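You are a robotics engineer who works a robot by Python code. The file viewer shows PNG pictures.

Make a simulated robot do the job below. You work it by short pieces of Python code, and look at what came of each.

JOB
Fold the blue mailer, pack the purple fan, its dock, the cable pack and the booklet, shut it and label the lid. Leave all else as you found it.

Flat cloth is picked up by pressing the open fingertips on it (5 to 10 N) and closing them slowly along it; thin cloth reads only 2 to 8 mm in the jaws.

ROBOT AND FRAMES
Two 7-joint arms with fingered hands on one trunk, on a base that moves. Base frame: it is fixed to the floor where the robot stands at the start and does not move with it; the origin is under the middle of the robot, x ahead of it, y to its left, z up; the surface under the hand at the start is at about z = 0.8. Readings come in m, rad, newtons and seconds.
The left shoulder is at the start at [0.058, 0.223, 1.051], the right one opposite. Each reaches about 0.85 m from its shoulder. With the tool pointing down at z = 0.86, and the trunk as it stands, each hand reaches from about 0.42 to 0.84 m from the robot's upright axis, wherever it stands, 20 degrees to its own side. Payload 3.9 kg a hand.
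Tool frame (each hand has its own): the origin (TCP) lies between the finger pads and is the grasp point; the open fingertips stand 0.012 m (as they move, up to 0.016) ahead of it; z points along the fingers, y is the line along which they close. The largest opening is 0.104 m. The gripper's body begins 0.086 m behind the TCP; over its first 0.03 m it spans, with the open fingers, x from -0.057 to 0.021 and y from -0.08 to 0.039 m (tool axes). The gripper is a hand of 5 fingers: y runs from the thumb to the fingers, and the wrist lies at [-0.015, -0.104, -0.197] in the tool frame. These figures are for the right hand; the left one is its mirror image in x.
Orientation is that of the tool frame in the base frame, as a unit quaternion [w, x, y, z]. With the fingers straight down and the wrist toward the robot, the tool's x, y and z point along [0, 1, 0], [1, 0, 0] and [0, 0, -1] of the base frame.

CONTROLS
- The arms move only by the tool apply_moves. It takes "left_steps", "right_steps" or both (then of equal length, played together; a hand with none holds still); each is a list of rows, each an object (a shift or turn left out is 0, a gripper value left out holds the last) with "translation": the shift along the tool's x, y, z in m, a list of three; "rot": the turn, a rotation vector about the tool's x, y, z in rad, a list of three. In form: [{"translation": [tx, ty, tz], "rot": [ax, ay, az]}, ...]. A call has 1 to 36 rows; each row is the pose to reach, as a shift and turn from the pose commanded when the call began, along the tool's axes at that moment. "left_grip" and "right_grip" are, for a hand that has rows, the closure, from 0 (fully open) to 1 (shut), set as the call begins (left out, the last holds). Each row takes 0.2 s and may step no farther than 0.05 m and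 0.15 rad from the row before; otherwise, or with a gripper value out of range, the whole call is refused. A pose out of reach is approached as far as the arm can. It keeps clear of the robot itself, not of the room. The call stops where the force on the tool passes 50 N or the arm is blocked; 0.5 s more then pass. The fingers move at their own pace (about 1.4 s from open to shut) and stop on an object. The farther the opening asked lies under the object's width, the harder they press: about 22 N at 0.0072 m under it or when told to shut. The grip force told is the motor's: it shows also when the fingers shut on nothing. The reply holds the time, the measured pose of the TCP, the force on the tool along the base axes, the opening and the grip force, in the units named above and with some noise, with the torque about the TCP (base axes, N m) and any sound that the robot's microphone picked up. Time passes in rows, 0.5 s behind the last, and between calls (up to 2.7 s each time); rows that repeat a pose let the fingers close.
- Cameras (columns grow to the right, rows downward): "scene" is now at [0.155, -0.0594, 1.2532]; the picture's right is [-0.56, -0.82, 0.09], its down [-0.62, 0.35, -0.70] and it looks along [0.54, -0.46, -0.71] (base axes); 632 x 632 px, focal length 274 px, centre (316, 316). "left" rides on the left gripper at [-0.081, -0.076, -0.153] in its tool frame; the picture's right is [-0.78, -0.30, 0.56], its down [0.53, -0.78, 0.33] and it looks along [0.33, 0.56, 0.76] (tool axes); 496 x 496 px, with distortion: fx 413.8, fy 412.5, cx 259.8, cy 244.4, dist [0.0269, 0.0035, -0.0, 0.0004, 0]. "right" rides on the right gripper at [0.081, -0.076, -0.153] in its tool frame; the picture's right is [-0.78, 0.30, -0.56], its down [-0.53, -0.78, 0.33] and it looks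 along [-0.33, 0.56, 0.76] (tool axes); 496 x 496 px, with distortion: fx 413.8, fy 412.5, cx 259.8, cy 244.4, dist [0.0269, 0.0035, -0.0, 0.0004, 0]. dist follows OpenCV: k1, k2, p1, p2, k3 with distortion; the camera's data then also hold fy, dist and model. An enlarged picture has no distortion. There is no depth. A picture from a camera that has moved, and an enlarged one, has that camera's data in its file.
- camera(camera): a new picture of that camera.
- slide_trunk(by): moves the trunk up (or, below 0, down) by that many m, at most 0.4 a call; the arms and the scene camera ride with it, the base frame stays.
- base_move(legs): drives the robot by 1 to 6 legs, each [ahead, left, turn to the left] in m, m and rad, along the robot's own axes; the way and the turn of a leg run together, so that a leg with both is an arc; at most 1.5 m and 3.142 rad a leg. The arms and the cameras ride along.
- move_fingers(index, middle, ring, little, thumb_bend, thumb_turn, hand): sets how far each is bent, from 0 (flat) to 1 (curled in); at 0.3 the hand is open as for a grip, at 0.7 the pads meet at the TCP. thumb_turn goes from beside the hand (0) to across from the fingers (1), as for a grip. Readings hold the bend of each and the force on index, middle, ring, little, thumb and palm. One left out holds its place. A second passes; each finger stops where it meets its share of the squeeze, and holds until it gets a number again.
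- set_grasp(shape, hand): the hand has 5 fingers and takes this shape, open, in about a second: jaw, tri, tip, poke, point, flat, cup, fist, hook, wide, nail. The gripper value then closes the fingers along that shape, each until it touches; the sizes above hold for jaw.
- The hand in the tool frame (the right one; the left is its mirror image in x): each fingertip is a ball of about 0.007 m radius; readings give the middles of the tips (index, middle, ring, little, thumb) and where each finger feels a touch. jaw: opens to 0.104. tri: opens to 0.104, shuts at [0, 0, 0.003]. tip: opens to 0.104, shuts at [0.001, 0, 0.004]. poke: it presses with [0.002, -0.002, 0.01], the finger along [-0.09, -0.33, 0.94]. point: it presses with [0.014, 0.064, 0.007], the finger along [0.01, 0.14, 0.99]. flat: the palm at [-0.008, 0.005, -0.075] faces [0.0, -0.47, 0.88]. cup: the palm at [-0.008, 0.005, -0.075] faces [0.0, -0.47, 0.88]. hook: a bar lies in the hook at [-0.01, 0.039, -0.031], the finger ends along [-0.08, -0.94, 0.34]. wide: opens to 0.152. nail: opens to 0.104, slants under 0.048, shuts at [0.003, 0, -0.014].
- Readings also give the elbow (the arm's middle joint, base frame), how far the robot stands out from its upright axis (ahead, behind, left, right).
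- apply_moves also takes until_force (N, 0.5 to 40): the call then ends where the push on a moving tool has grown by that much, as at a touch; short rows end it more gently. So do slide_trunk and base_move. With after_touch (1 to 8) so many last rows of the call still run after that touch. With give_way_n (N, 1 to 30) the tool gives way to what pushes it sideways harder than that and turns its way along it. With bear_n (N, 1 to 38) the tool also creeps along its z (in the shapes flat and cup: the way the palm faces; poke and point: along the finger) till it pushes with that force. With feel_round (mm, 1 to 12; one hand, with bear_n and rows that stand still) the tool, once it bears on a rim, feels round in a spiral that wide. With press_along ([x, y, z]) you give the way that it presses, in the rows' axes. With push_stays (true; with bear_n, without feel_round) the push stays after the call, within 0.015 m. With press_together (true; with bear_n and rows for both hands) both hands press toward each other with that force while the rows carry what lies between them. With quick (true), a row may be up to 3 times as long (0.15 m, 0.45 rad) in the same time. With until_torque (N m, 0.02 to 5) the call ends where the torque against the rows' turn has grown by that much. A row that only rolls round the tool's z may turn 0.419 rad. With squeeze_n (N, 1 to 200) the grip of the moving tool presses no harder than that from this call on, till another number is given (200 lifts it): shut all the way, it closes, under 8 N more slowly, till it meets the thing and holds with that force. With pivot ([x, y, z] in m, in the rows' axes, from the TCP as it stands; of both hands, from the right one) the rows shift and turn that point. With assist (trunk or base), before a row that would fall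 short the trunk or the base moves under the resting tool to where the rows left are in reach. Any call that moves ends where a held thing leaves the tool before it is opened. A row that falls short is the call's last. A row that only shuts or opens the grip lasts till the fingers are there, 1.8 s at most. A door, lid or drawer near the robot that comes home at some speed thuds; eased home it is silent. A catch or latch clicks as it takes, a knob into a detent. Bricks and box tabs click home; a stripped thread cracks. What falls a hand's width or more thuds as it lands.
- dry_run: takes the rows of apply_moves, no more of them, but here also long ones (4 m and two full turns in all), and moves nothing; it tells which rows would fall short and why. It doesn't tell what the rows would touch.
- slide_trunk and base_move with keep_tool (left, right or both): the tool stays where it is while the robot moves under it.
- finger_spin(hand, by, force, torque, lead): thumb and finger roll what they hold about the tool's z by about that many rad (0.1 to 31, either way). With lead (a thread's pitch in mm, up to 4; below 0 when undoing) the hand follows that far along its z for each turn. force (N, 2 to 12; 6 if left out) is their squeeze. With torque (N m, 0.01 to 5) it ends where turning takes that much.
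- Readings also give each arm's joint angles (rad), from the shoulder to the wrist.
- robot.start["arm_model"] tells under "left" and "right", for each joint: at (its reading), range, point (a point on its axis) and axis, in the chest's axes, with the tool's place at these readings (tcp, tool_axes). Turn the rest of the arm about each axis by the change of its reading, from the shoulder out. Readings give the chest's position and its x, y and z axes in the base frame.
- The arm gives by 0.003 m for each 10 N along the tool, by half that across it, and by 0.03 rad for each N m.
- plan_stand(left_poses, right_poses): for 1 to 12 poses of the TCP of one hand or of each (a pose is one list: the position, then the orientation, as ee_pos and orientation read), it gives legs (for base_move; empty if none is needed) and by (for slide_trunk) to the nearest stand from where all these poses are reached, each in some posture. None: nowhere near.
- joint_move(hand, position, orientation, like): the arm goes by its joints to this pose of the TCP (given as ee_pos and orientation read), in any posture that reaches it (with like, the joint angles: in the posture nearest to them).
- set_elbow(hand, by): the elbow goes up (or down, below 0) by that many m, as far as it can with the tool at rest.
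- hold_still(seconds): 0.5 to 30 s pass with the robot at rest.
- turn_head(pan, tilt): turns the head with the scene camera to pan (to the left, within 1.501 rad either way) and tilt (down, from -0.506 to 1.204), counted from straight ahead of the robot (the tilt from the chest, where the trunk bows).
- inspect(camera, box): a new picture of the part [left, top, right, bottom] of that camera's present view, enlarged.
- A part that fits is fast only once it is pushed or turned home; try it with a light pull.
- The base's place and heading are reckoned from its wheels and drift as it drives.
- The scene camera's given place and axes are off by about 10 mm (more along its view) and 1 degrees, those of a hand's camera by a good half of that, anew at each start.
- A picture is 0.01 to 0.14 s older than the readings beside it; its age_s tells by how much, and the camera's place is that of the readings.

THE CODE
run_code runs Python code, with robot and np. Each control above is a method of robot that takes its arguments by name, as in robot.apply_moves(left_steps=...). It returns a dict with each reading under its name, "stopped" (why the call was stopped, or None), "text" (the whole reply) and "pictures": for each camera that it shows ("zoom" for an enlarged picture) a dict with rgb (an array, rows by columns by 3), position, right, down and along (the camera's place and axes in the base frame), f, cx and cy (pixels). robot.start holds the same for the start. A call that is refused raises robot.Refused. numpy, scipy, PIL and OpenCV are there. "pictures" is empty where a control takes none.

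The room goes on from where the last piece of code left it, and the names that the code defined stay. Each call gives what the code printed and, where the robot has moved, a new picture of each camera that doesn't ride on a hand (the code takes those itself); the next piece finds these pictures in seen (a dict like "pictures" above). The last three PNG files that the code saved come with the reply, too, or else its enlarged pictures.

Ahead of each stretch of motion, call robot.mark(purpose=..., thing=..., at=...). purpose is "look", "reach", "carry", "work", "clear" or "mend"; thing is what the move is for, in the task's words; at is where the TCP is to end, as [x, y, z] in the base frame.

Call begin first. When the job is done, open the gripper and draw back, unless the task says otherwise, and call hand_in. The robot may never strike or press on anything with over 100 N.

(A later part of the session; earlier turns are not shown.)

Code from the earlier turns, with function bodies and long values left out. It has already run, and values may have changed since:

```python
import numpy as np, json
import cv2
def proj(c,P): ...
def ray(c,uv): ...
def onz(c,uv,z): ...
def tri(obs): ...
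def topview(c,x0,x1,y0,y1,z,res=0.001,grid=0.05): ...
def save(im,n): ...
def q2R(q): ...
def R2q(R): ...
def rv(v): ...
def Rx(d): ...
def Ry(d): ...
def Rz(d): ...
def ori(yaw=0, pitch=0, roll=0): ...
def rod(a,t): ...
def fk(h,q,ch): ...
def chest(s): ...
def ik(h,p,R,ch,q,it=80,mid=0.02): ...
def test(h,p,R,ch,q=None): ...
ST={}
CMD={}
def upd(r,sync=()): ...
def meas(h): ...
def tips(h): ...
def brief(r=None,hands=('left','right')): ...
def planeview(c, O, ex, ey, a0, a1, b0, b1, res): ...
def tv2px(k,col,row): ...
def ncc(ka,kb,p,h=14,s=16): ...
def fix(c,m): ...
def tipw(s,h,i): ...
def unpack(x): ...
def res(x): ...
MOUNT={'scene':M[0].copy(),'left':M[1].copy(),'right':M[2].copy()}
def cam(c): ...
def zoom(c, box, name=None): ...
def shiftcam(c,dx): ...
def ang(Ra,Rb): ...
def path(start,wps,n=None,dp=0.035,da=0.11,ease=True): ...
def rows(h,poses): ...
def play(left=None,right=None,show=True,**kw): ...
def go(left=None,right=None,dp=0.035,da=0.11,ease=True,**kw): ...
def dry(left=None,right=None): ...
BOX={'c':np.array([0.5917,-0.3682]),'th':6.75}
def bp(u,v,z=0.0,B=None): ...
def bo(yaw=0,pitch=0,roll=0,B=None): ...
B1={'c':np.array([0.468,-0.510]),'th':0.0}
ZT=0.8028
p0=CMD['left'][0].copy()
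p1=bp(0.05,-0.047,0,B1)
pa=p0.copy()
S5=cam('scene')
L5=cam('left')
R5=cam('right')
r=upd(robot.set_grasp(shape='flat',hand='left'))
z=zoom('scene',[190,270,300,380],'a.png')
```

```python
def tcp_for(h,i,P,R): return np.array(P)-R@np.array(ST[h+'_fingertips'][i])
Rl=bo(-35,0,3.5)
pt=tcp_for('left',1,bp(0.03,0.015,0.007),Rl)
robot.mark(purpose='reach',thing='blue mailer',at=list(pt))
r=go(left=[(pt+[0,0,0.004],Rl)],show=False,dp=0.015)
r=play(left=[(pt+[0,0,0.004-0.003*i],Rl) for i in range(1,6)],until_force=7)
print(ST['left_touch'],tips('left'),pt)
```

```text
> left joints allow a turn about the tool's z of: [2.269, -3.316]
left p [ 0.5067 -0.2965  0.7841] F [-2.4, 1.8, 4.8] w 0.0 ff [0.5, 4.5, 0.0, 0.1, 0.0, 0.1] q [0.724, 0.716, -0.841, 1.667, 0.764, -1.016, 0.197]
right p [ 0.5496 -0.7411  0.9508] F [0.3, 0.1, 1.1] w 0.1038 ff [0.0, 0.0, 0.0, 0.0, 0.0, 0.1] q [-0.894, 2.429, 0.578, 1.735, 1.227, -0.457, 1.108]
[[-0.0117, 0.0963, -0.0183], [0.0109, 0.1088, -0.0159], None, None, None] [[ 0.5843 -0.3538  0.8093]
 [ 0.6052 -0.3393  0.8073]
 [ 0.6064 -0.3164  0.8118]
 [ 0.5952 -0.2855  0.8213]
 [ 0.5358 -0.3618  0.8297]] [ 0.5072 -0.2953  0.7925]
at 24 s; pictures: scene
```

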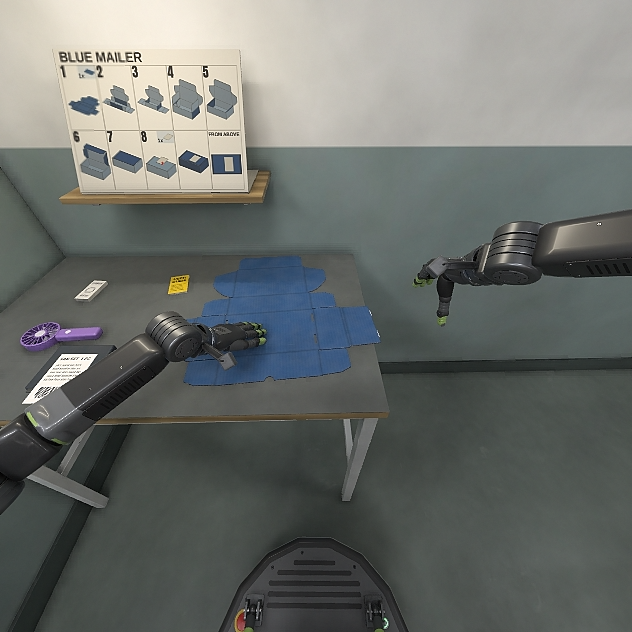

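```python
La=cam('left')
pc,Rc=CMD['left']
tipl=np.array([0.01,0.104,-0.0167])
T0=pc+Rc@tipl
def flatpose(T,yaw,pitch=0,roll=1.5):
    R=ori(yaw,pitch,roll);return (np.array(T)-R@tipl,R)
B1={'c':np.array([0.455,-0.528]),'th':4.0}
D=np.r_[B1['c']-BOX['c'],0]
robot.mark(purpose='carry',thing='blue mailer',at=list(pc+D))
T1=T0+[0,0,-0.003]
r=play(left=[flatpose(T1,-28.25,1)]+[flatpose(T1+D*0.05*i,-28.25-0.3*i,1) for i in range(1,5)])
print(ST['left_touch'])
Lb=cam('left');save(np.hstack([La['rgb'],Lb['rgb']]),'a.png')
```

```text
> left joints allow a turn about the tool's z of: [2.967, -2.094]
left p [ 0.4837 -0.3246  0.7801] F [3.1, 4.4, 8.4] w 0.0 ff [1.7, 6.5, 0.0, 0.0, 0.0, 0.1] q [0.661, 0.709, -0.836, 1.759, 0.698, -1.009, 0.286]
right p [ 0.5501 -0.7409  0.9507] F [0.1, 0.8, -0.2] w 0.1038 ff [0.1, 0.0, 0.0, 0.0, 0.0, 0.0] q [-0.894, 2.429, 0.578, 1.735, 1.227, -0.457, 1.108]
[[-0.0123, 0.0954, -0.0189], [0.0122, 0.1083, -0.0173], None, None, None]
at 25 s; pictures: scene, a.png
```

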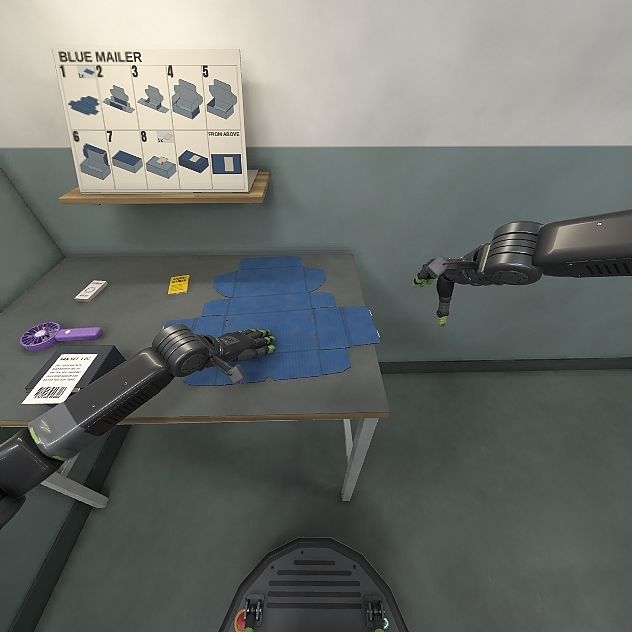

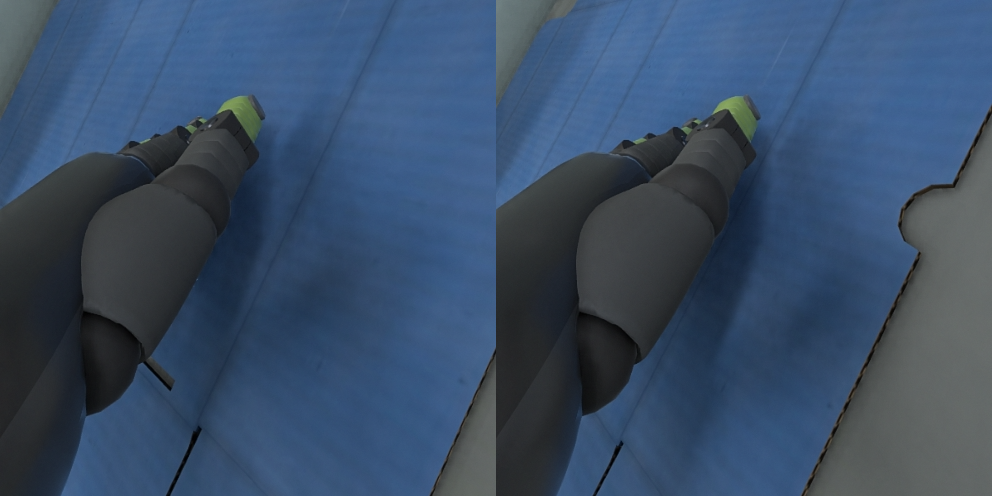

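```python
Th=bp(0.045,0.035,0.0)
robot.mark(purpose='reach',thing='blue mailer floor (hold)',at=list(flatpose(Th,-70,-20)[0]))
pc,Rc=CMD['left'];T0=pc+Rc@tipl
r=go(left=[flatpose(T0+[0.005,0.005,0.022],-36,-4),flatpose(Th+[0,0,0.016],-70,-20)],show=False)
r=play(left=[flatpose(Th+[0,0,0.016-0.003*i],-70,-20) for i in range(1,9)],until_force=7)
print(tips('left'))
Rr=bo(0,15);pr=bp(-0.055,-0.155,0.07)
robot.mark(purpose='reach',thing='front wall of the mailer',at=list(pr))
r=upd(robot.joint_move(hand='right',position=[float(x) for x in pr],orientation=R2q(Rr),like=[0.6,0.7,-0.8,2.0,-0.3,-0.9,0.9]),('right',));brief()
r=upd(robot.set_grasp(shape='nail',hand='right'));print(ST['right_fingertips'],ST['right_bend'],ST['right_gripper_width'])
```

```text
STOPPED: stopped in row 8 (left hand): the force on the tool changed by as much as was asked; the commanded pose now lies on the row's line, as far along as the tool got
  > left joints allow a turn about the tool's z of: [0.349, -2.793]
  > stopped in row 8 (left hand): the force on the tool changed by as much as was asked; the commanded pose now lies on the row's line, as far along as the tool got
left p [ 0.5783 -0.2265  0.8237] F [0.0, 0.0, 3.0] w 0.0 ff [0.0, 2.3, 0.1, 0.0, 0.1, 0.0] q [1.201, 0.463, -0.946, 0.831, 1.264, -1.415, -1.023]
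right p [ 0.5502 -0.7416  0.9503] F [0.1, 0.2, 0.5] w 0.1038 ff [0.0, 0.0, 0.0, 0.1, 0.0, 0.0] q [-0.89, 2.428, 0.578, 1.738, 1.223, -0.459, 1.11]
[[ 0.6001 -0.3245  0.8149]
 [ 0.6241 -0.323   0.8074]
 [ 0.6415 -0.3104  0.8159]
 [ 0.6561 -0.2844  0.8343]
 [ 0.5617 -0.3039  0.8494]]
left p [ 0.5769 -0.2264  0.8239] F [0.5, -2.2, 2.7] w 0.0 ff [0.0, 3.6, 0.0, 0.0, 0.1, 0.0] q [1.204, 0.459, -0.956, 0.826, 1.267, -1.421, -1.018]
right p [ 0.4444 -0.4418  0.8739] F [0.0, -1.0, 0.2] w 0.1038 ff [0.1, 0.0, 0.1, 0.0, 0.0, 0.0] q [1.134, 0.246, -1.468, 1.897, 0.211, -1.58, 1.421]
[[0.0002, 0.0581, 0.0032], [-0.009, -0.0036, -0.0433], [-0.0244, -0.0075, -0.0518], [-0.0369, -0.0077, -0.0549], [-0.0005, -0.0596, 0.0018]] [0.3, 0.9, 0.92, 0.92, 0.3, 0.97] 0.1033
at 36 s; pictures: scene
```

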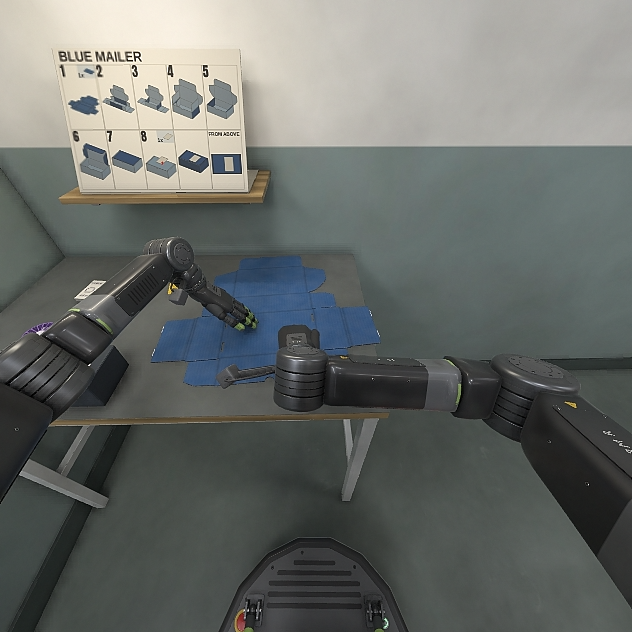

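```python
pl,Rl=CMD['left']
pr=bp(-0.055,-0.150,0.030)
robot.mark(purpose='reach',thing='front wall of the mailer',at=list(pr))
r=play(left=[(pl+[0,0,-0.001*min(i,4)],Rl) for i in range(1,6)],right=path(CMD['right'],[(pr,bo(0,15))],5),right_grip=0.62)
print(ST['right_fingertips'],ST['right_bend'],tips('right'))
Rc=cam('right');print(proj(Rc,tips('right')))
z=zoom('right',[170,250,370,450]);save(np.hstack([Rc['rgb'],z['rgb'],cam('left')['rgb']]),'a.png')
```

```text
> left joints allow a turn about the tool's z of: [0.349, -2.793]
  > right joints allow a turn about the tool's z of: [0.873, -1.222]
left p [ 0.576  -0.227   0.8232] F [-0.5, 1.3, 5.9] w 0.0 ff [0.0, 6.6, 0.0, 0.0, 0.1, 0.0] q [1.199, 0.461, -0.949, 0.82, 1.272, -1.41, -1.028]
right p [ 0.4491 -0.439   0.8316] F [-0.6, 0.7, -0.3] w 0.04 ff [0.0, 0.1, 0.0, 0.1, 0.0, 0.0] q [1.072, 0.239, -1.506, 1.813, 0.136, -1.494, 1.44]
[[0.0017, 0.0257, -0.0143], [-0.0089, -0.0041, -0.0478], [-0.0252, -0.0066, -0.0562], [-0.0363, -0.0079, -0.0615], [0.0009, -0.0272, -0.0155]] [0.66, 0.94, 0.95, 0.97, 0.43, 1.0] [[ 0.4699 -0.4348  0.8521]
 [ 0.434  -0.4498  0.8767]
 [ 0.4313 -0.4666  0.8841]
 [ 0.43   -0.4779  0.8889]
 [ 0.4189 -0.4417  0.8395]]
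[[295.1478 259.6061]
 [355.0339 313.9681]
 [405.2869 338.2134]
 [439.7842 354.4249]
 [262.5656 373.0094]]
at 38 s; pictures: scene, a.png
```

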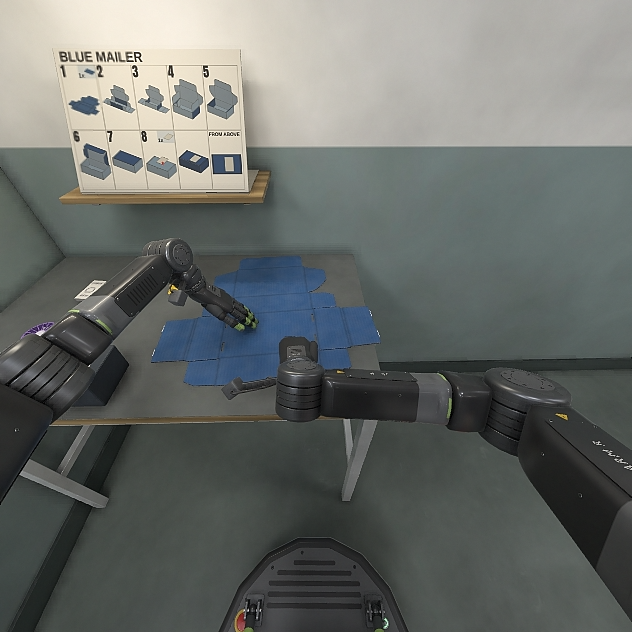

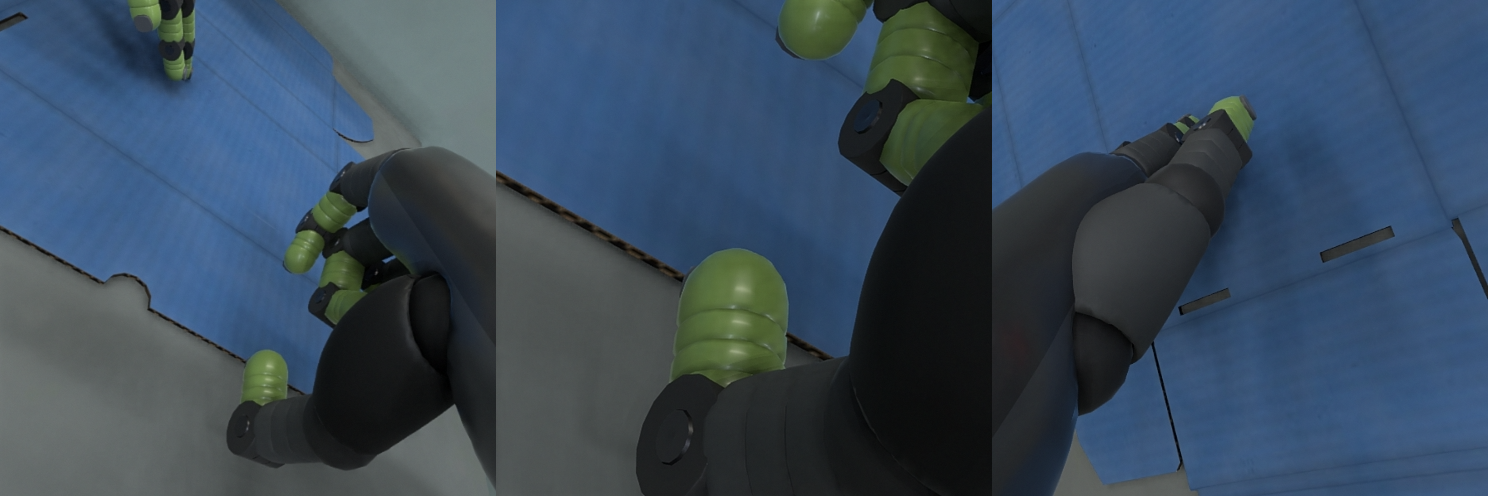

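```python
def toolplane(c,h,uv,x):
    p,R=meas(h);o=R.T@(c['position']-p);d=R.T@ray(c,uv);return o+d*(x-o[0])/d[0]
for n,uv,x in [('th tip',(265,371),0.001),('th IP disc',(243,426),0.010),('th MCP',(345,435),0.001),('ix tip',(299,259),0.002),('ix DIP disc',(308,219),0.009),('ix PIP disc',(346,173),0.012)]:
    print(n,toolplane(Rc,'right',uv,x))
for uv in [(20,238),(200,335),(240,358)]:
    P=onz(Rc,uv,ZT-0.001);t=np.radians(BOX['th']);d=P[:2]-BOX['c'];print(d@[-np.sin(t),np.cos(t)],d@[np.cos(t),np.sin(t)])
def tob(P,B=None):
    B=B or BOX;t=np.radians(B['th']);d=np.atleast_2d(P)[:,:2]-B['c']
    return np.c_[d@[-np.sin(t),np.cos(t)],d@[np.cos(t),np.sin(t)],np.atleast_2d(P)[:,2]-ZT]
print(tob(tips('right')))
```

```text
th tip [ 0.001  -0.0266 -0.0169]
th IP disc [ 0.01   -0.0499 -0.0297]
th MCP [ 0.001  -0.0484 -0.0645]
ix tip [ 0.002   0.0245 -0.0179]
ix DIP disc [ 0.009   0.038  -0.0272]
ix PIP disc [ 0.012   0.0486 -0.0505]
0.04548761573386651 -0.1534833681858739
-0.03968768175367647 -0.1524284021011924
-0.06312127522551328 -0.15274995817885503
[[-0.0519 -0.1288  0.0493]
 [-0.0625 -0.1662  0.0739]
 [-0.0788 -0.1708  0.0813]
 [-0.09   -0.1734  0.0861]
 [-0.0527 -0.1802  0.0367]]
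at 38 s; pictures: none, as the robot has not moved
```

```python
def tippose(h,i,P,R): return (np.array(P)-R@np.array(ST[h+'_fingertips'][i]),R)
Rr=bo(0,9)
robot.mark(purpose='work',thing='front wall of the mailer',at=list(tippose('right',4,bp(-0.055,-0.145,0.006),Rr)[0]))
r=go(right=[tippose('right',4,bp(-0.055,-0.171,0.012),Rr)],dp=0.012,show=False)
r=play(right=[tippose('right',4,bp(-0.055,-0.171,0.012-0.002*i),Rr) for i in range(1,8)],until_force=3)
print(tob(tips('right')),ST['right_touch'] if 'right_touch' in ST else None)
Rc=cam('right');z=zoom('right',[170,250,370,450]);save(np.hstack([Rc['rgb'],z['rgb']]),'a.png')
```

```text
STOPPED: stopped in row 6 (right hand): the force on the tool changed by as much as was asked; the commanded pose now lies on the row's line, as far along as the tool got
  > right joints allow a turn about the tool's z of: [2.094, -1.222]
  > stopped in row 6 (right hand): the force on the tool changed by as much as was asked; the commanded pose now lies on the row's line, as far along as the tool got
left p [ 0.5765 -0.2291  0.8234] F [0.0, -0.9, 3.8] w 0.0 ff [0.1, 3.5, 0.1, 0.0, 0.0, 0.0] q [1.192, 0.468, -0.939, 0.834, 1.281, -1.405, -1.028]
right p [ 0.4581 -0.44    0.7973] F [0.0, 0.7, 0.0] w 0.04 ff [0.1, 0.0, 0.1, 0.0, 0.4, 0.0] q [1.056, 0.223, -1.501, 1.691, 0.229, -1.403, 1.403]
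[[-0.054  -0.1179  0.0126]
 [-0.065  -0.1525  0.04  ]
 [-0.0806 -0.1569  0.0476]
 [-0.092  -0.1585  0.0539]
 [-0.0548 -0.171   0.0043]] [None, None, None, None, [-0.003, -0.0298, -0.0071]]
at 40 s; pictures: scene, a.png
```

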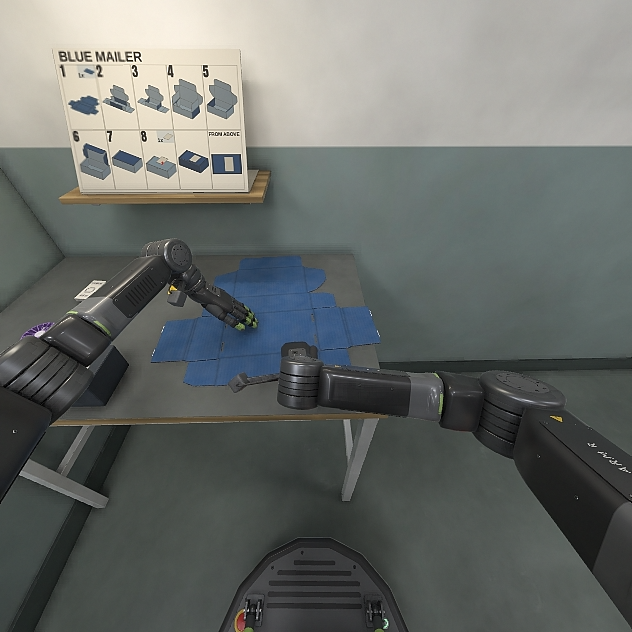

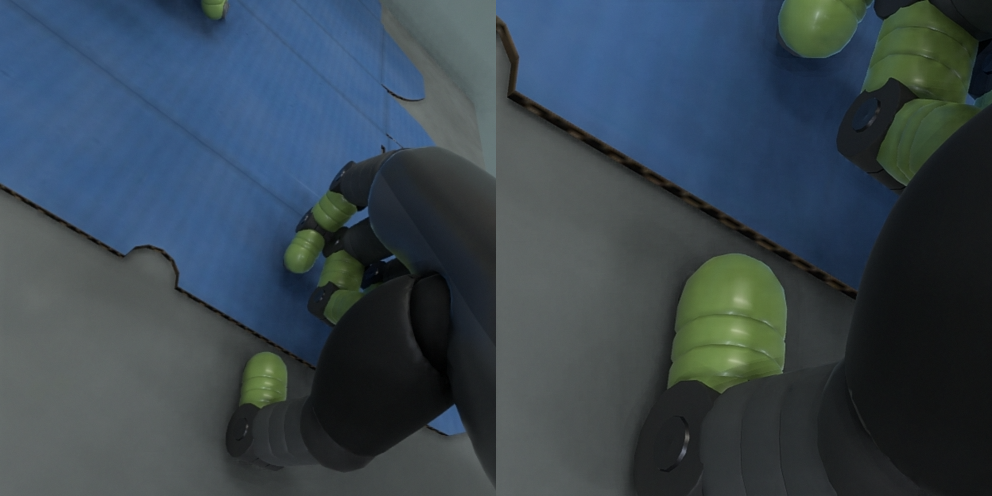

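```python
pl,Rl=CMD['left'];pr,Rr=CMD['right'];evv=bp(0,1)-bp(0,0)
r=play(left=[(pl+[0,0,-0.002],Rl)]*2,right=[(pr+[0,0,-0.0012],Rr)]*2,show=False);print(ST['right_force'],ST['left_force'])
r=play(right=[(pr+[0,0,-0.0012]+evv*0.003*i,Rr) for i in range(1,8)],until_force=5)
print(tob(tips('right')),ST.get('right_touch'))
Rc=cam('right');z=zoom('right',[170,250,370,450]);save(np.hstack([Rc['rgb'],z['rgb']]),'a.png')
```

```text
[0.1, -1.2, 3.0] [-1.0, -0.8, 2.7]
STOPPED: stopped in row 6 (right hand): the force on the tool changed by as much as was asked; the commanded pose now lies on the row's line, as far along as the tool got
  > right joints allow a turn about the tool's z of: [1.92, -1.222]
  > stopped in row 6 (right hand): the force on the tool changed by as much as was asked; the commanded pose now lies on the row's line, as far along as the tool got
left p [ 0.5771 -0.2285  0.8215] F [-0.5, 1.0, 3.2] w 0.0 ff [0.0, 2.8, 0.1, 0.1, 0.1, 0.0] q [1.189, 0.466, -0.934, 0.826, 1.286, -1.4, -1.038]
right p [ 0.4699 -0.4385  0.7975] F [-2.1, -1.5, 2.7] w 0.0403 ff [0.1, 0.2, 0.0, 0.1, 4.7, 0.0] q [1.061, 0.215, -1.487, 1.651, 0.241, -1.375, 1.382]
[[-0.0539 -0.106   0.0128]
 [-0.0649 -0.1405  0.0402]
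 [-0.0805 -0.1449  0.0479]
 [-0.0919 -0.1465  0.0542]
 [-0.0533 -0.1589  0.0051]] [None, None, None, None, [-0.0008, -0.0278, -0.0078]]
at 43 s; pictures: scene, a.png
```

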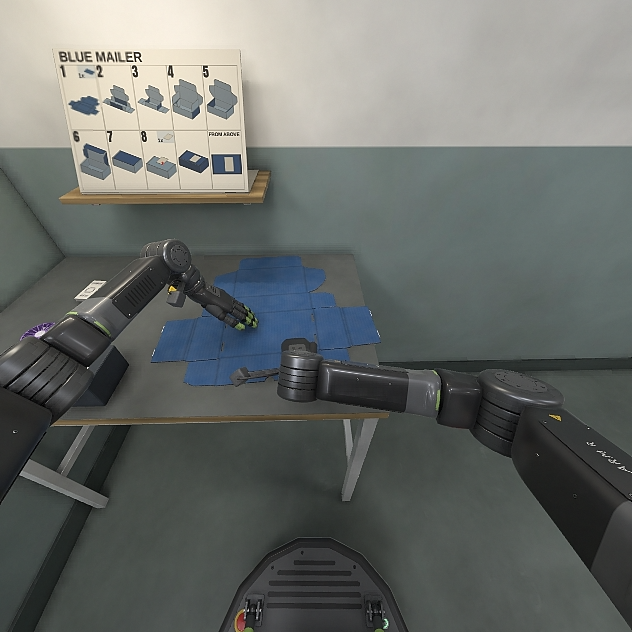

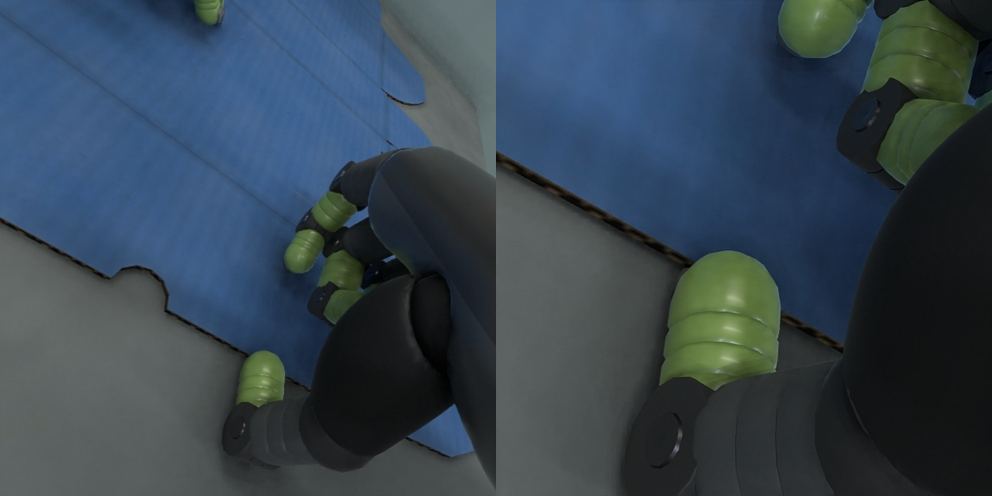

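```python
z1=zoom('left',[195,80,278,163]);z2=zoom('right',[265,205,348,288]);z3=zoom('right',[170,0,253,83])
save(np.hstack([z1['rgb'],z2['rgb'],z3['rgb']]),'a.png')
z=zoom('scene',[215,290,275,350],'b.png')
```

```text
at 43 s; pictures: a.png, b.png
```

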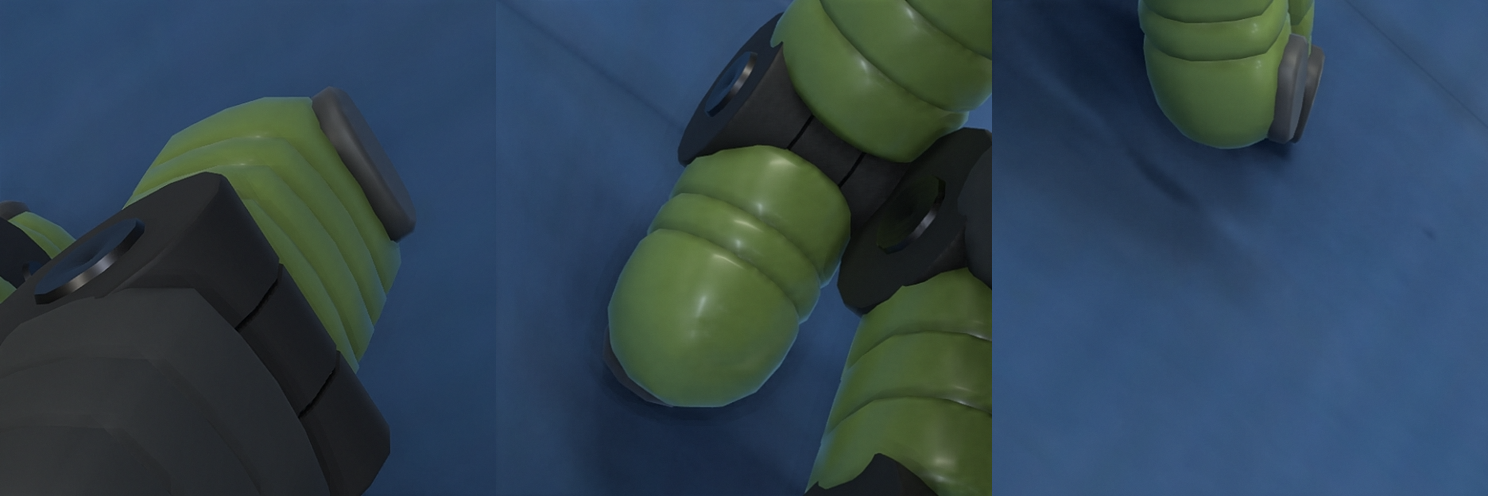

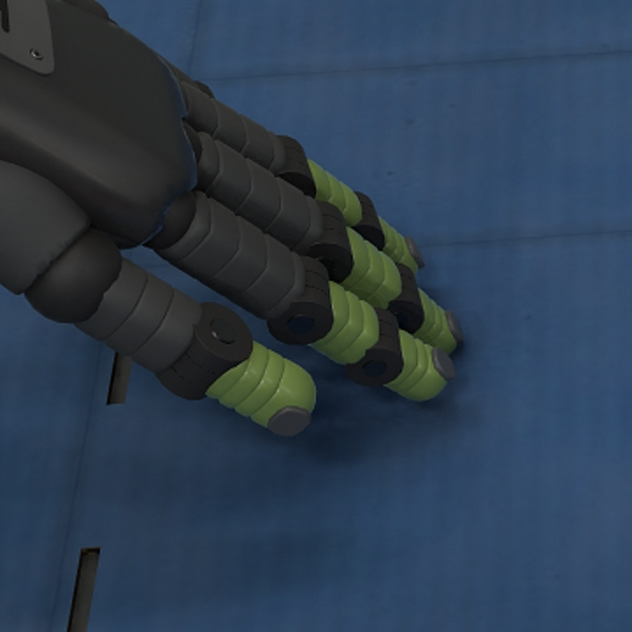

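```python
def hold(h,N,n=4):
    p,R=CMD[h]
    return play(**{h:[(p,R)]*n},bear_n=N,press_along=[float(x) for x in R.T@[0,0,-1.]],push_stays=True)
robot.mark(purpose='work',thing='blue mailer floor (hold)',at=list(CMD['left'][0]))
r=hold('left',8)
print(tob(tips('left'))[1])
robot.mark(purpose='mend',thing='front wall of the mailer',at=list(CMD['right'][0]))
r=upd(robot.move_fingers(index=0.95,hand='right'));print(ST['right_fingertips'],ST['right_bend'])
Rr=bo(0,-4)
r=go(right=[tippose('right',4,bp(-0.054,-0.166,0.008),Rr)],da=0.06,show=False)
r=play(right=[tippose('right',4,bp(-0.054,-0.166,0.008-0.0015*i),Rr) for i in range(1,6)],until_force=2.5)
print(tob(tips('right')),ST.get('right_touch'))
```

```text
> left joints allow a turn about the tool's z of: [0.349, -2.793]
left p [ 0.5769 -0.2279  0.8198] F [-0.6, 2.2, 5.6] w 0.0 ff [0.0, 6.3, 0.1, 0.0, 0.0, 0.0] q [1.183, 0.466, -0.929, 0.819, 1.29, -1.391, -1.049]
right p [ 0.4697 -0.4388  0.7978] F [-1.6, -2.1, 2.6] w 0.0389 ff [0.0, 0.1, 0.1, 0.0, 5.3, 0.0] q [1.061, 0.216, -1.487, 1.651, 0.241, -1.374, 1.381]
[0.0383 0.0348 0.0063]
[[0.0058, -0.0004, -0.0303], [-0.0093, -0.0042, -0.0467], [-0.0249, -0.0073, -0.055], [-0.0363, -0.0079, -0.0615], [0.0032, -0.0274, -0.0145]] [0.83, 0.93, 0.95, 0.96, 0.44, 1.0]
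STOPPED: stopped in row 3 (right hand): the force on the tool changed by as much as was asked; the commanded pose now lies on the row's line, as far along as the tool got
  > right joints allow a turn about the tool's z of: [1.571, -2.269]
  > stopped in row 3 (right hand): the force on the tool changed by as much as was asked; the commanded pose now lies on the row's line, as far along as the tool got
left p [ 0.5784 -0.229   0.8188] F [-1.1, 2.3, 7.2] w 0.0 ff [0.0, 7.9, 0.1, 0.1, 0.0, 0.0] q [1.178, 0.469, -0.923, 0.827, 1.292, -1.388, -1.049]
right p [ 0.4591 -0.4402  0.7926] F [0.9, 0.3, 0.2] w 0.0236 ff [0.1, 0.0, 0.0, 0.0, 0.4, 0.0] q [1.084, 0.185, -1.412, 1.566, 0.492, -1.412, 1.246]
[[-0.0506 -0.1487  0.0404]
 [-0.0651 -0.1414  0.0367]
 [-0.0807 -0.1439  0.0452]
 [-0.0921 -0.1441  0.0517]
 [-0.052  -0.1662  0.0066]] [None, None, None, None, [0.0008, -0.0218, -0.007]]
at 48 s; pictures: scene
```

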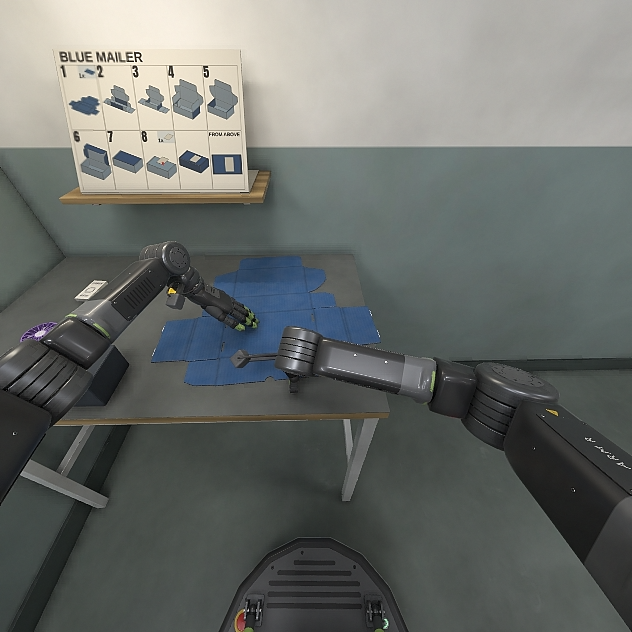

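```python
robot.mark(purpose='work',thing='front wall of the mailer',at=list(CMD['right'][0]+evv*0.015))
pr,Rr=CMD['right']
r=play(right=[(pr+[0,0,-0.001],Rr)]*1+[(pr+[0,0,-0.001]+evv*0.002*i,Rr) for i in range(1,9)],until_force=5.5)
print(tob(tips('right')),ST.get('right_touch'),ST['right_fingertips'][4])
Rc=cam('right');z=zoom('right',[210,320,320,430]);save(np.hstack([Rc['rgb'],z['rgb']]),'a.png')
```

```text
STOPPED: stopped in row 8 (right hand): the force on the tool changed by as much as was asked; the commanded pose now lies on the row's line, as far along as the tool got
  > right joints allow a turn about the tool's z of: [1.396, -2.094]
  > stopped in row 8 (right hand): the force on the tool changed by as much as was asked; the commanded pose now lies on the row's line, as far along as the tool got
left p [ 0.5783 -0.2289  0.8186] F [-0.3, 1.7, 7.3] w 0.0 ff [0.0, 7.4, 0.0, 0.1, 0.0, 0.1] q [1.178, 0.469, -0.923, 0.824, 1.292, -1.386, -1.049]
right p [ 0.4686 -0.4402  0.7924] F [-2.0, -0.8, 2.3] w 0.0238 ff [0.0, 0.0, 0.2, 0.0, 3.2, 0.1] q [1.089, 0.175, -1.401, 1.524, 0.501, -1.391, 1.222]
[[-0.0518 -0.1392  0.0402]
 [-0.0663 -0.1319  0.0365]
 [-0.0819 -0.1345  0.045 ]
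 [-0.0933 -0.1347  0.0515]
 [-0.053  -0.1567  0.0065]] [None, None, None, None, [0.0021, -0.0234, -0.0089]] [0.004, -0.027, -0.0152]
at 50 s; pictures: scene, a.png
```

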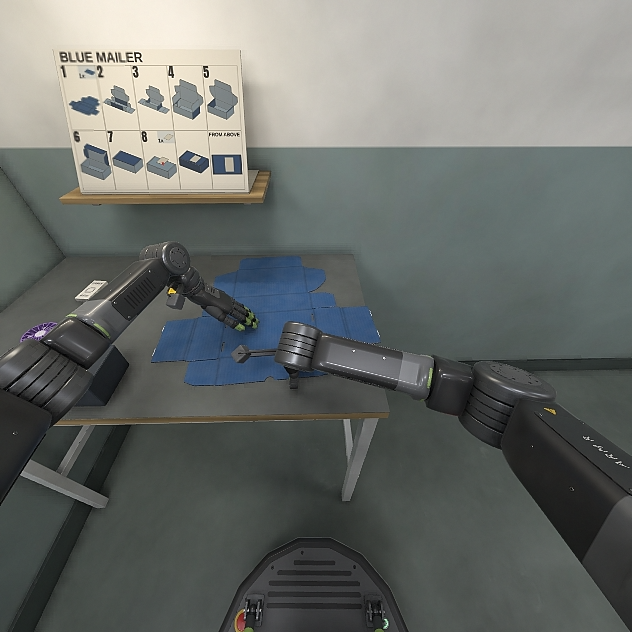

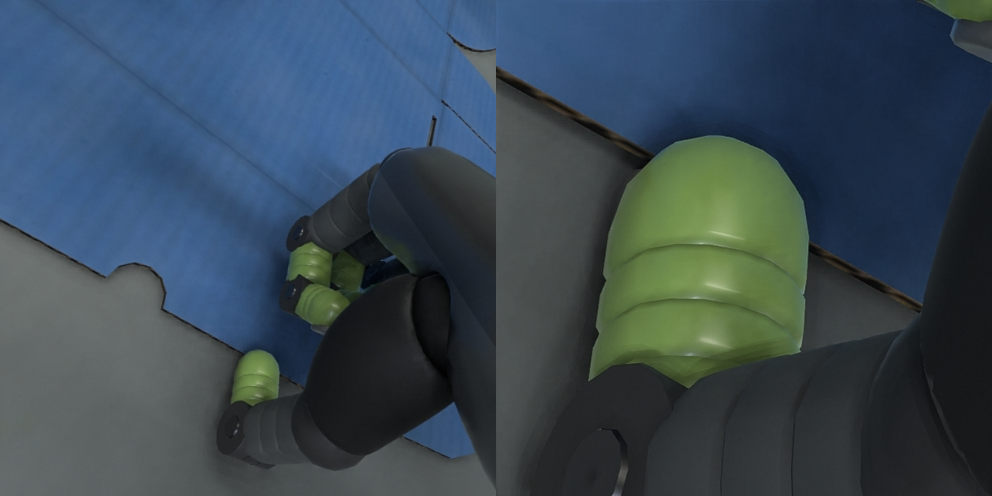

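```python
Rw=0.0785
def fw(phi,r=Rw,dv=-0.001,dz=0.007,u=-0.054):
    a=np.radians(phi);return bp(u,-0.0765-r*np.cos(a)+dv,r*np.sin(a)+dz)
robot.mark(purpose='work',thing='front wall of the mailer',at=list(tippose('right',4,fw(20),Rr)[0]))
r=play(right=[tippose('right',4,fw(a,dv=0.001),bo(0,-4-a*0.3)) for a in (2,5,9,14,20)])
print(tob(tips('right')),ST.get('right_touch'),ST['right_fingertips'][4])
Rc=cam('right');z=zoom('right',[210,320,320,430]);save(np.hstack([Rc['rgb'],z['rgb']]),'a.png')
z=zoom('scene',[170,300,370,420],'b.png')
```

```text
> right joints allow a turn about the tool's z of: [1.396, -1.92]
left p [ 0.5776 -0.2301  0.8186] F [0.1, 0.5, 6.0] w 0.0 ff [0.0, 6.7, 0.0, 0.0, 0.1, 0.0] q [1.176, 0.471, -0.923, 0.829, 1.292, -1.386, -1.047]
right p [ 0.4734 -0.44    0.816 ] F [0.2, -0.8, -0.1] w 0.0239 ff [0.0, 0.0, 0.0, 0.0, 0.1, 0.0] q [1.141, 0.145, -1.335, 1.459, 0.654, -1.452, 1.127]
[[-0.0522 -0.1288  0.0645]
 [-0.0667 -0.122   0.0599]
 [-0.0823 -0.1236  0.0686]
 [-0.0937 -0.123   0.0751]
 [-0.0539 -0.1512  0.0321]] [None, None, None, None, [0.0021, -0.0234, -0.0089]] [0.0035, -0.0282, -0.0142]
at 51 s; pictures: scene, a.png, b.png
```

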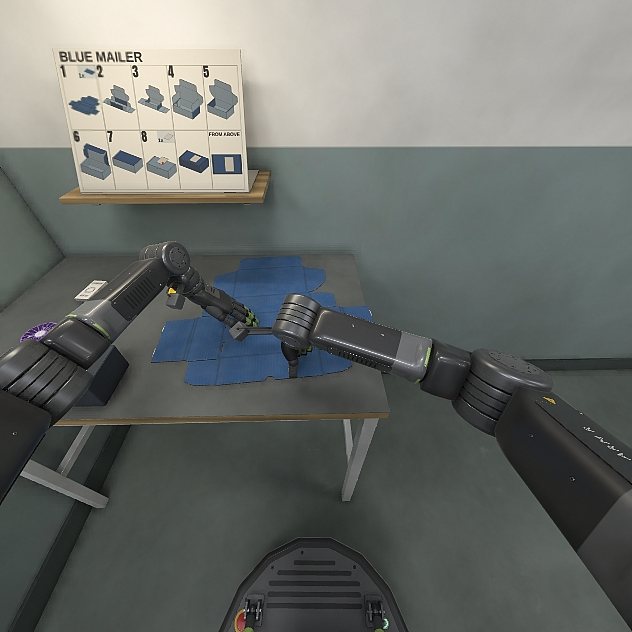

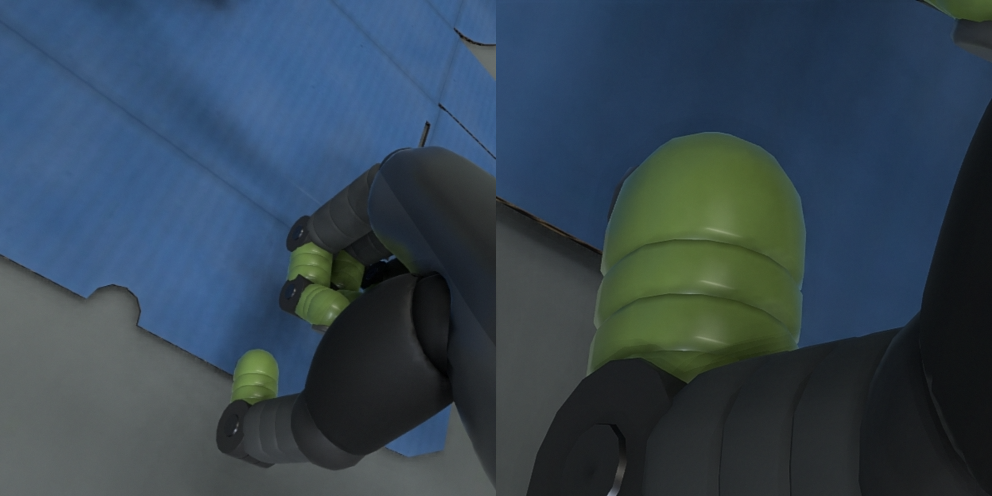

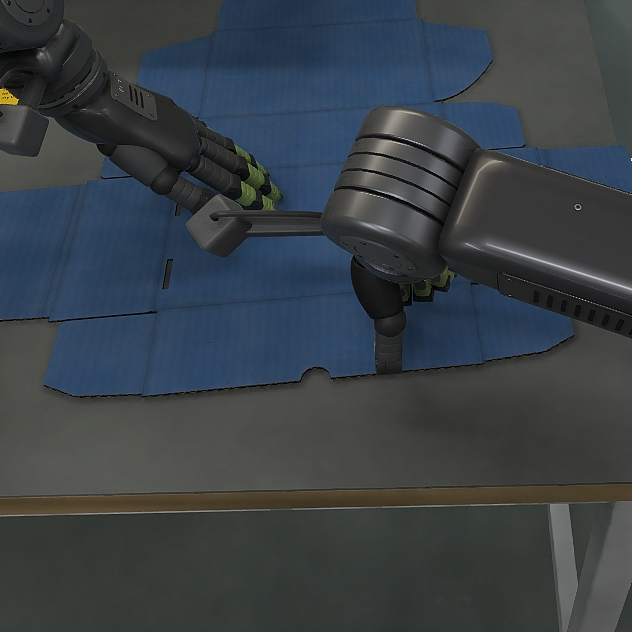

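```python
def Rh(ax,a): return rv(np.array(ax,float)*np.radians(a))
def panels(A):
    # A: fold angles in degrees -> dict of outlines in box coordinates (u,v,z)
    g=lambda k:A.get(k,0.0);P={}
    def T(o,ax,a,par=None):
        R=Rh(ax,a);o=np.array(o,float)
        f=lambda X:(np.array(X,float)-o)@R.T+o
        return f if par is None else (lambda X:par(f(X)))
    z=lambda L:np.c_[np.array(L,float),np.zeros(len(L))]
    # box coordinates (u,v,z) are left-handed as drawn, so axes are chosen by effect
    def hv(v0,sg,a,par=None): return T([0,v0,0],[sg,0,0],a,par)
    def hu(u0,sg,a,par=None): return T([u0,0,0],[0,-sg,0],a,par)
    P['base']=z([(.1255,.0765),(-.1255,.0765),(-.1255,-.0765),(.1255,-.0765)])
    fF=hv(-.0765,-1,g('front'));fB=hv(.0765,1,g('back'));fL=hv(.1545,1,g('lid'),fB);fT=hv(.303,1,g('tuck'),fL)
    P['front']=fF(z([(.1225,-.0765),(.1225,-.155),(.01,-.155),(0,-.1445),(-.01,-.155),(-.1225,-.155),(-.1225,-.0765)]))
    P['back']=fB(z([(.1225,.0765),(.1225,.1545),(-.1225,.1545),(-.1225,.0765)]))
    P['lid']=fL(z([(.114,.1545),(.114,.303),(-.114,.303),(-.114,.1545)]))
    P['tuck']=fT(z([(.107,.303),(.107,.36),(.102,.371),(.092,.375),(-.092,.375),(-.102,.371),(-.107,.36),(-.107,.303)]))
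    for s,n in((1,'L'),(-1,'R')):
        for t,m,f in((-1,'F',fF),(1,'B',fB)):
            P['ear'+m+n]=hu(s*.1225,s,g('ear'+m+n),f)(z([(s*.1225,t*.079),(s*.192,t*.079),(s*.195,t*.082),(s*.195,t*.136),(s*.17,t*.149),(s*.1225,t*.1525)]))
        P['dust'+n]=hu(s*.114,s,g('dust'+n),fL)(z([(s*.114,.156),(s*.132,.160),(s*.155,.18),(s*.182,.22),(s*.182,.273),(s*.114,.297)]))
        f1=hu(s*.1255,s,g('side'+n));f2=hu(s*.204,s,g('in'+n)/2,f1);f3=hu(s*.2105,s,g('in'+n)/2,f2)
        P['side'+n]=f1(z([(s*.1255,.078),(s*.204,.078),(s*.204,-.078),(s*.1255,-.078)]))
        P['in'+n]=f3(z([(s*.2105,.074),(s*.2865,.071),(s*.2865,-.071),(s*.2105,-.074)]))
    return P
def b2w(X,B=None): return np.array([bp(*x,B=B) for x in np.atleast_2d(X)])
def overlay(c,A,B=None,sc=1,col=(255,255,0),im=None):
    if im is None: im=cv2.resize(np.ascontiguousarray(c['rgb']),None,fx=sc,fy=sc,interpolation=cv2.INTER_CUBIC)
    for k,X in panels(A).items():
        W=b2w(X,B);W=np.vstack([np.linspace(a,b,6) for a,b in zip(W,np.roll(W,-1,0))])
        ok=(W-c['position'])@c['along']>0.03
        uv=((proj(c,W)+0.5)*sc-0.5)
        for i in range(len(W)-1):
            if ok[i] and ok[i+1] and np.abs(uv[i:i+2]).max()<3000: cv2.line(im,tuple(int(x) for x in uv[i]*8),tuple(int(x) for x in uv[i+1]*8),col,1,cv2.LINE_AA,3)
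    return im
ANG={}
z=zoom('scene',[140,220,390,470]);save(overlay(z,ANG,sc=1.5),'a.png')
save(np.hstack([overlay(cam('left'),ANG,sc=1.5),overlay(cam('right'),ANG,sc=1.5)]),'b.png')
print(panels({'front':90,'back':90,'sideL':90,'inL':180,'earFL':90})['inL'],panels({'front':90,'earFL':90})['earFL'])
```

```text
[[ 0.119   0.074   0.0785]
 [ 0.119   0.071   0.0025]
 [ 0.119  -0.071   0.0025]
 [ 0.119  -0.074   0.0785]] [[ 0.1225 -0.0765  0.0025]
 [ 0.1225 -0.007   0.0025]
 [ 0.1225 -0.004   0.0055]
 [ 0.1225 -0.004   0.0595]
 [ 0.1225 -0.029   0.0725]
 [ 0.1225 -0.0765  0.076 ]]
at 51 s; pictures: a.png, b.png
```

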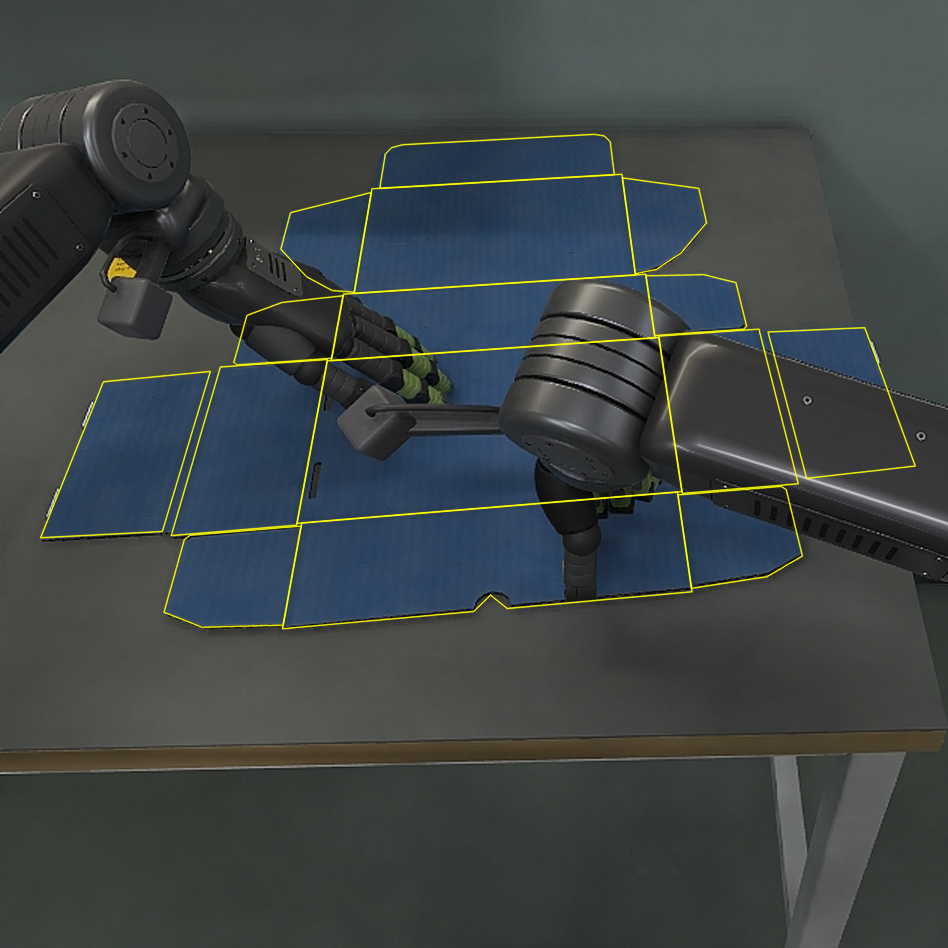

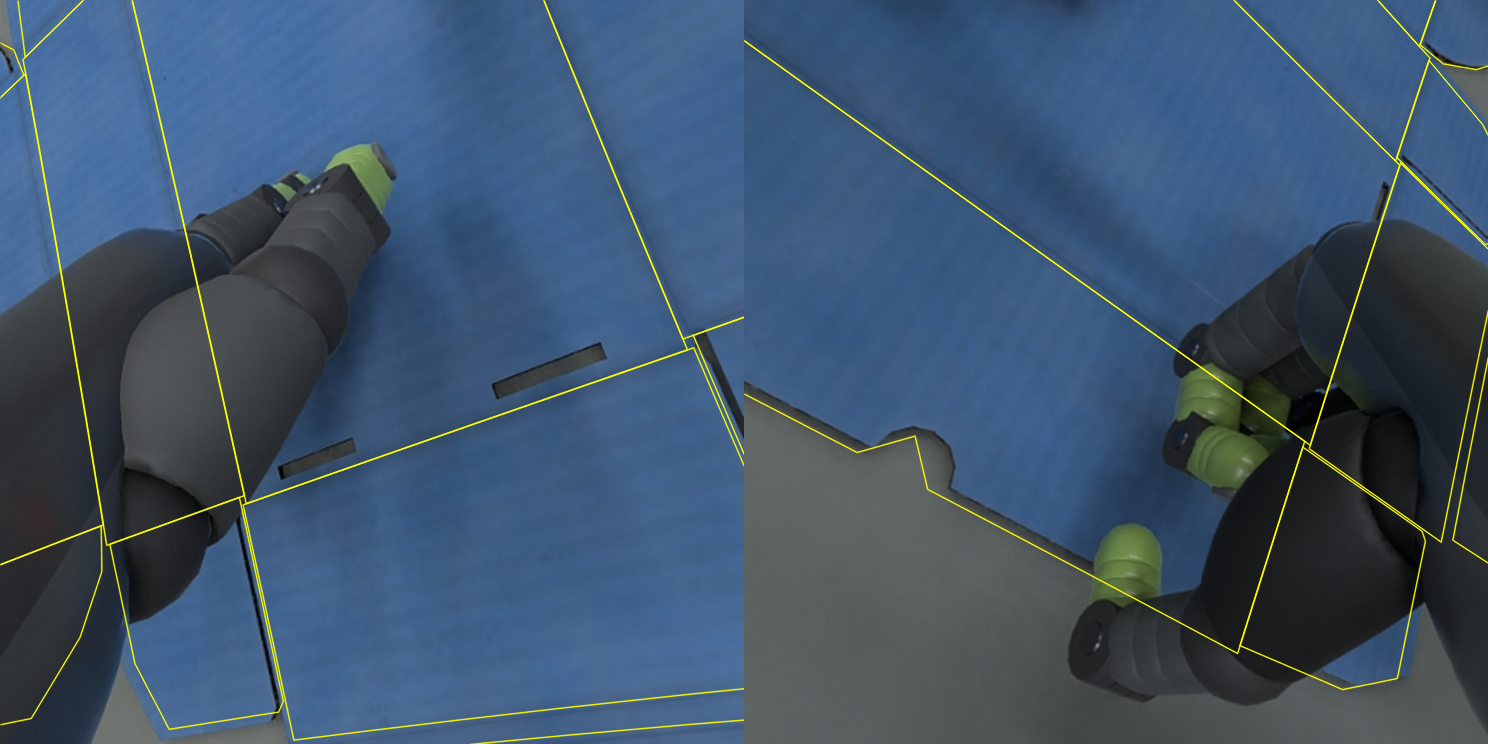

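```python
robot.mark(purpose='work',thing='blue mailer floor (hold)',at=list(CMD['left'][0]))
r=hold('left',12,5)
Rr=bo(0,-7)
robot.mark(purpose='mend',thing='front wall of the mailer',at=list(tippose('right',4,bp(-0.054,-0.155,0.006),Rr)[0]))
r=go(right=[tippose('right',4,bp(-0.054,-0.163,0.018),Rr),tippose('right',4,bp(-0.054,-0.164,0.009),Rr)],dp=0.012,show=False)
r=play(right=[tippose('right',4,bp(-0.054,-0.164,0.009-0.0015*i),Rr) for i in range(1,6)],until_force=2.5,show=False)
print(tob(tips('right'))[4],ST.get('right_touch'))
pr,Rr=CMD['right']
r=play(right=[(pr+[0,0,-0.001],Rr)]+[(pr+[0,0,-0.001]+evv*0.002*min(i,3),Rr) for i in range(1,8)],bear_n=7,press_along=[float(x) for x in Rr.T@evv])
print(tob(tips('right'))[4],ST.get('right_touch'),ST['right_fingertips'][4],tob(tips('left'))[1])
Rc=cam('right');z=zoom('right',[210,320,320,430]);save(np.hstack([overlay(Rc,ANG),z['rgb']]),'a.png')
```

```text
> left joints allow a turn about the tool's z of: [0.175, -2.793]
left p [ 0.5784 -0.2285  0.8153] F [-2.3, 2.8, 11.3] w 0.0 ff [0.0, 11.6, 0.1, 0.1, 0.0, 0.1] q [1.171, 0.471, -0.916, 0.824, 1.297, -1.375, -1.058]
right p [ 0.4721 -0.4386  0.8159] F [-0.9, 0.3, -0.5] w 0.0239 ff [0.0, 0.1, 0.0, 0.1, 0.1, 0.1] q [1.141, 0.147, -1.337, 1.461, 0.653, -1.452, 1.129]
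[-0.0514 -0.1635  0.0068] [None, None, None, None, [0.0008, -0.0217, -0.0069]]
  > right joints allow a turn about the tool's z of: [1.222, -1.92]
left p [ 0.5782 -0.2292  0.8143] F [-1.2, 1.9, 12.3] w 0.0 ff [0.1, 11.2, 0.0, 0.0, 0.0, 0.0] q [1.171, 0.468, -0.916, 0.817, 1.299, -1.372, -1.063]
right p [ 0.4694 -0.4413  0.7904] F [-5.0, -0.9, 3.7] w 0.0248 ff [0.0, 0.0, 0.0, 0.0, 6.4, 0.0] q [1.091, 0.154, -1.37, 1.468, 0.56, -1.398, 1.164]
[-0.054  -0.1573  0.0042] [None, None, None, None, [0.0034, -0.0229, -0.0087]] [0.0042, -0.0291, -0.0132] [0.0366 0.0381 0.0032]
at 57 s; pictures: scene, a.png
```

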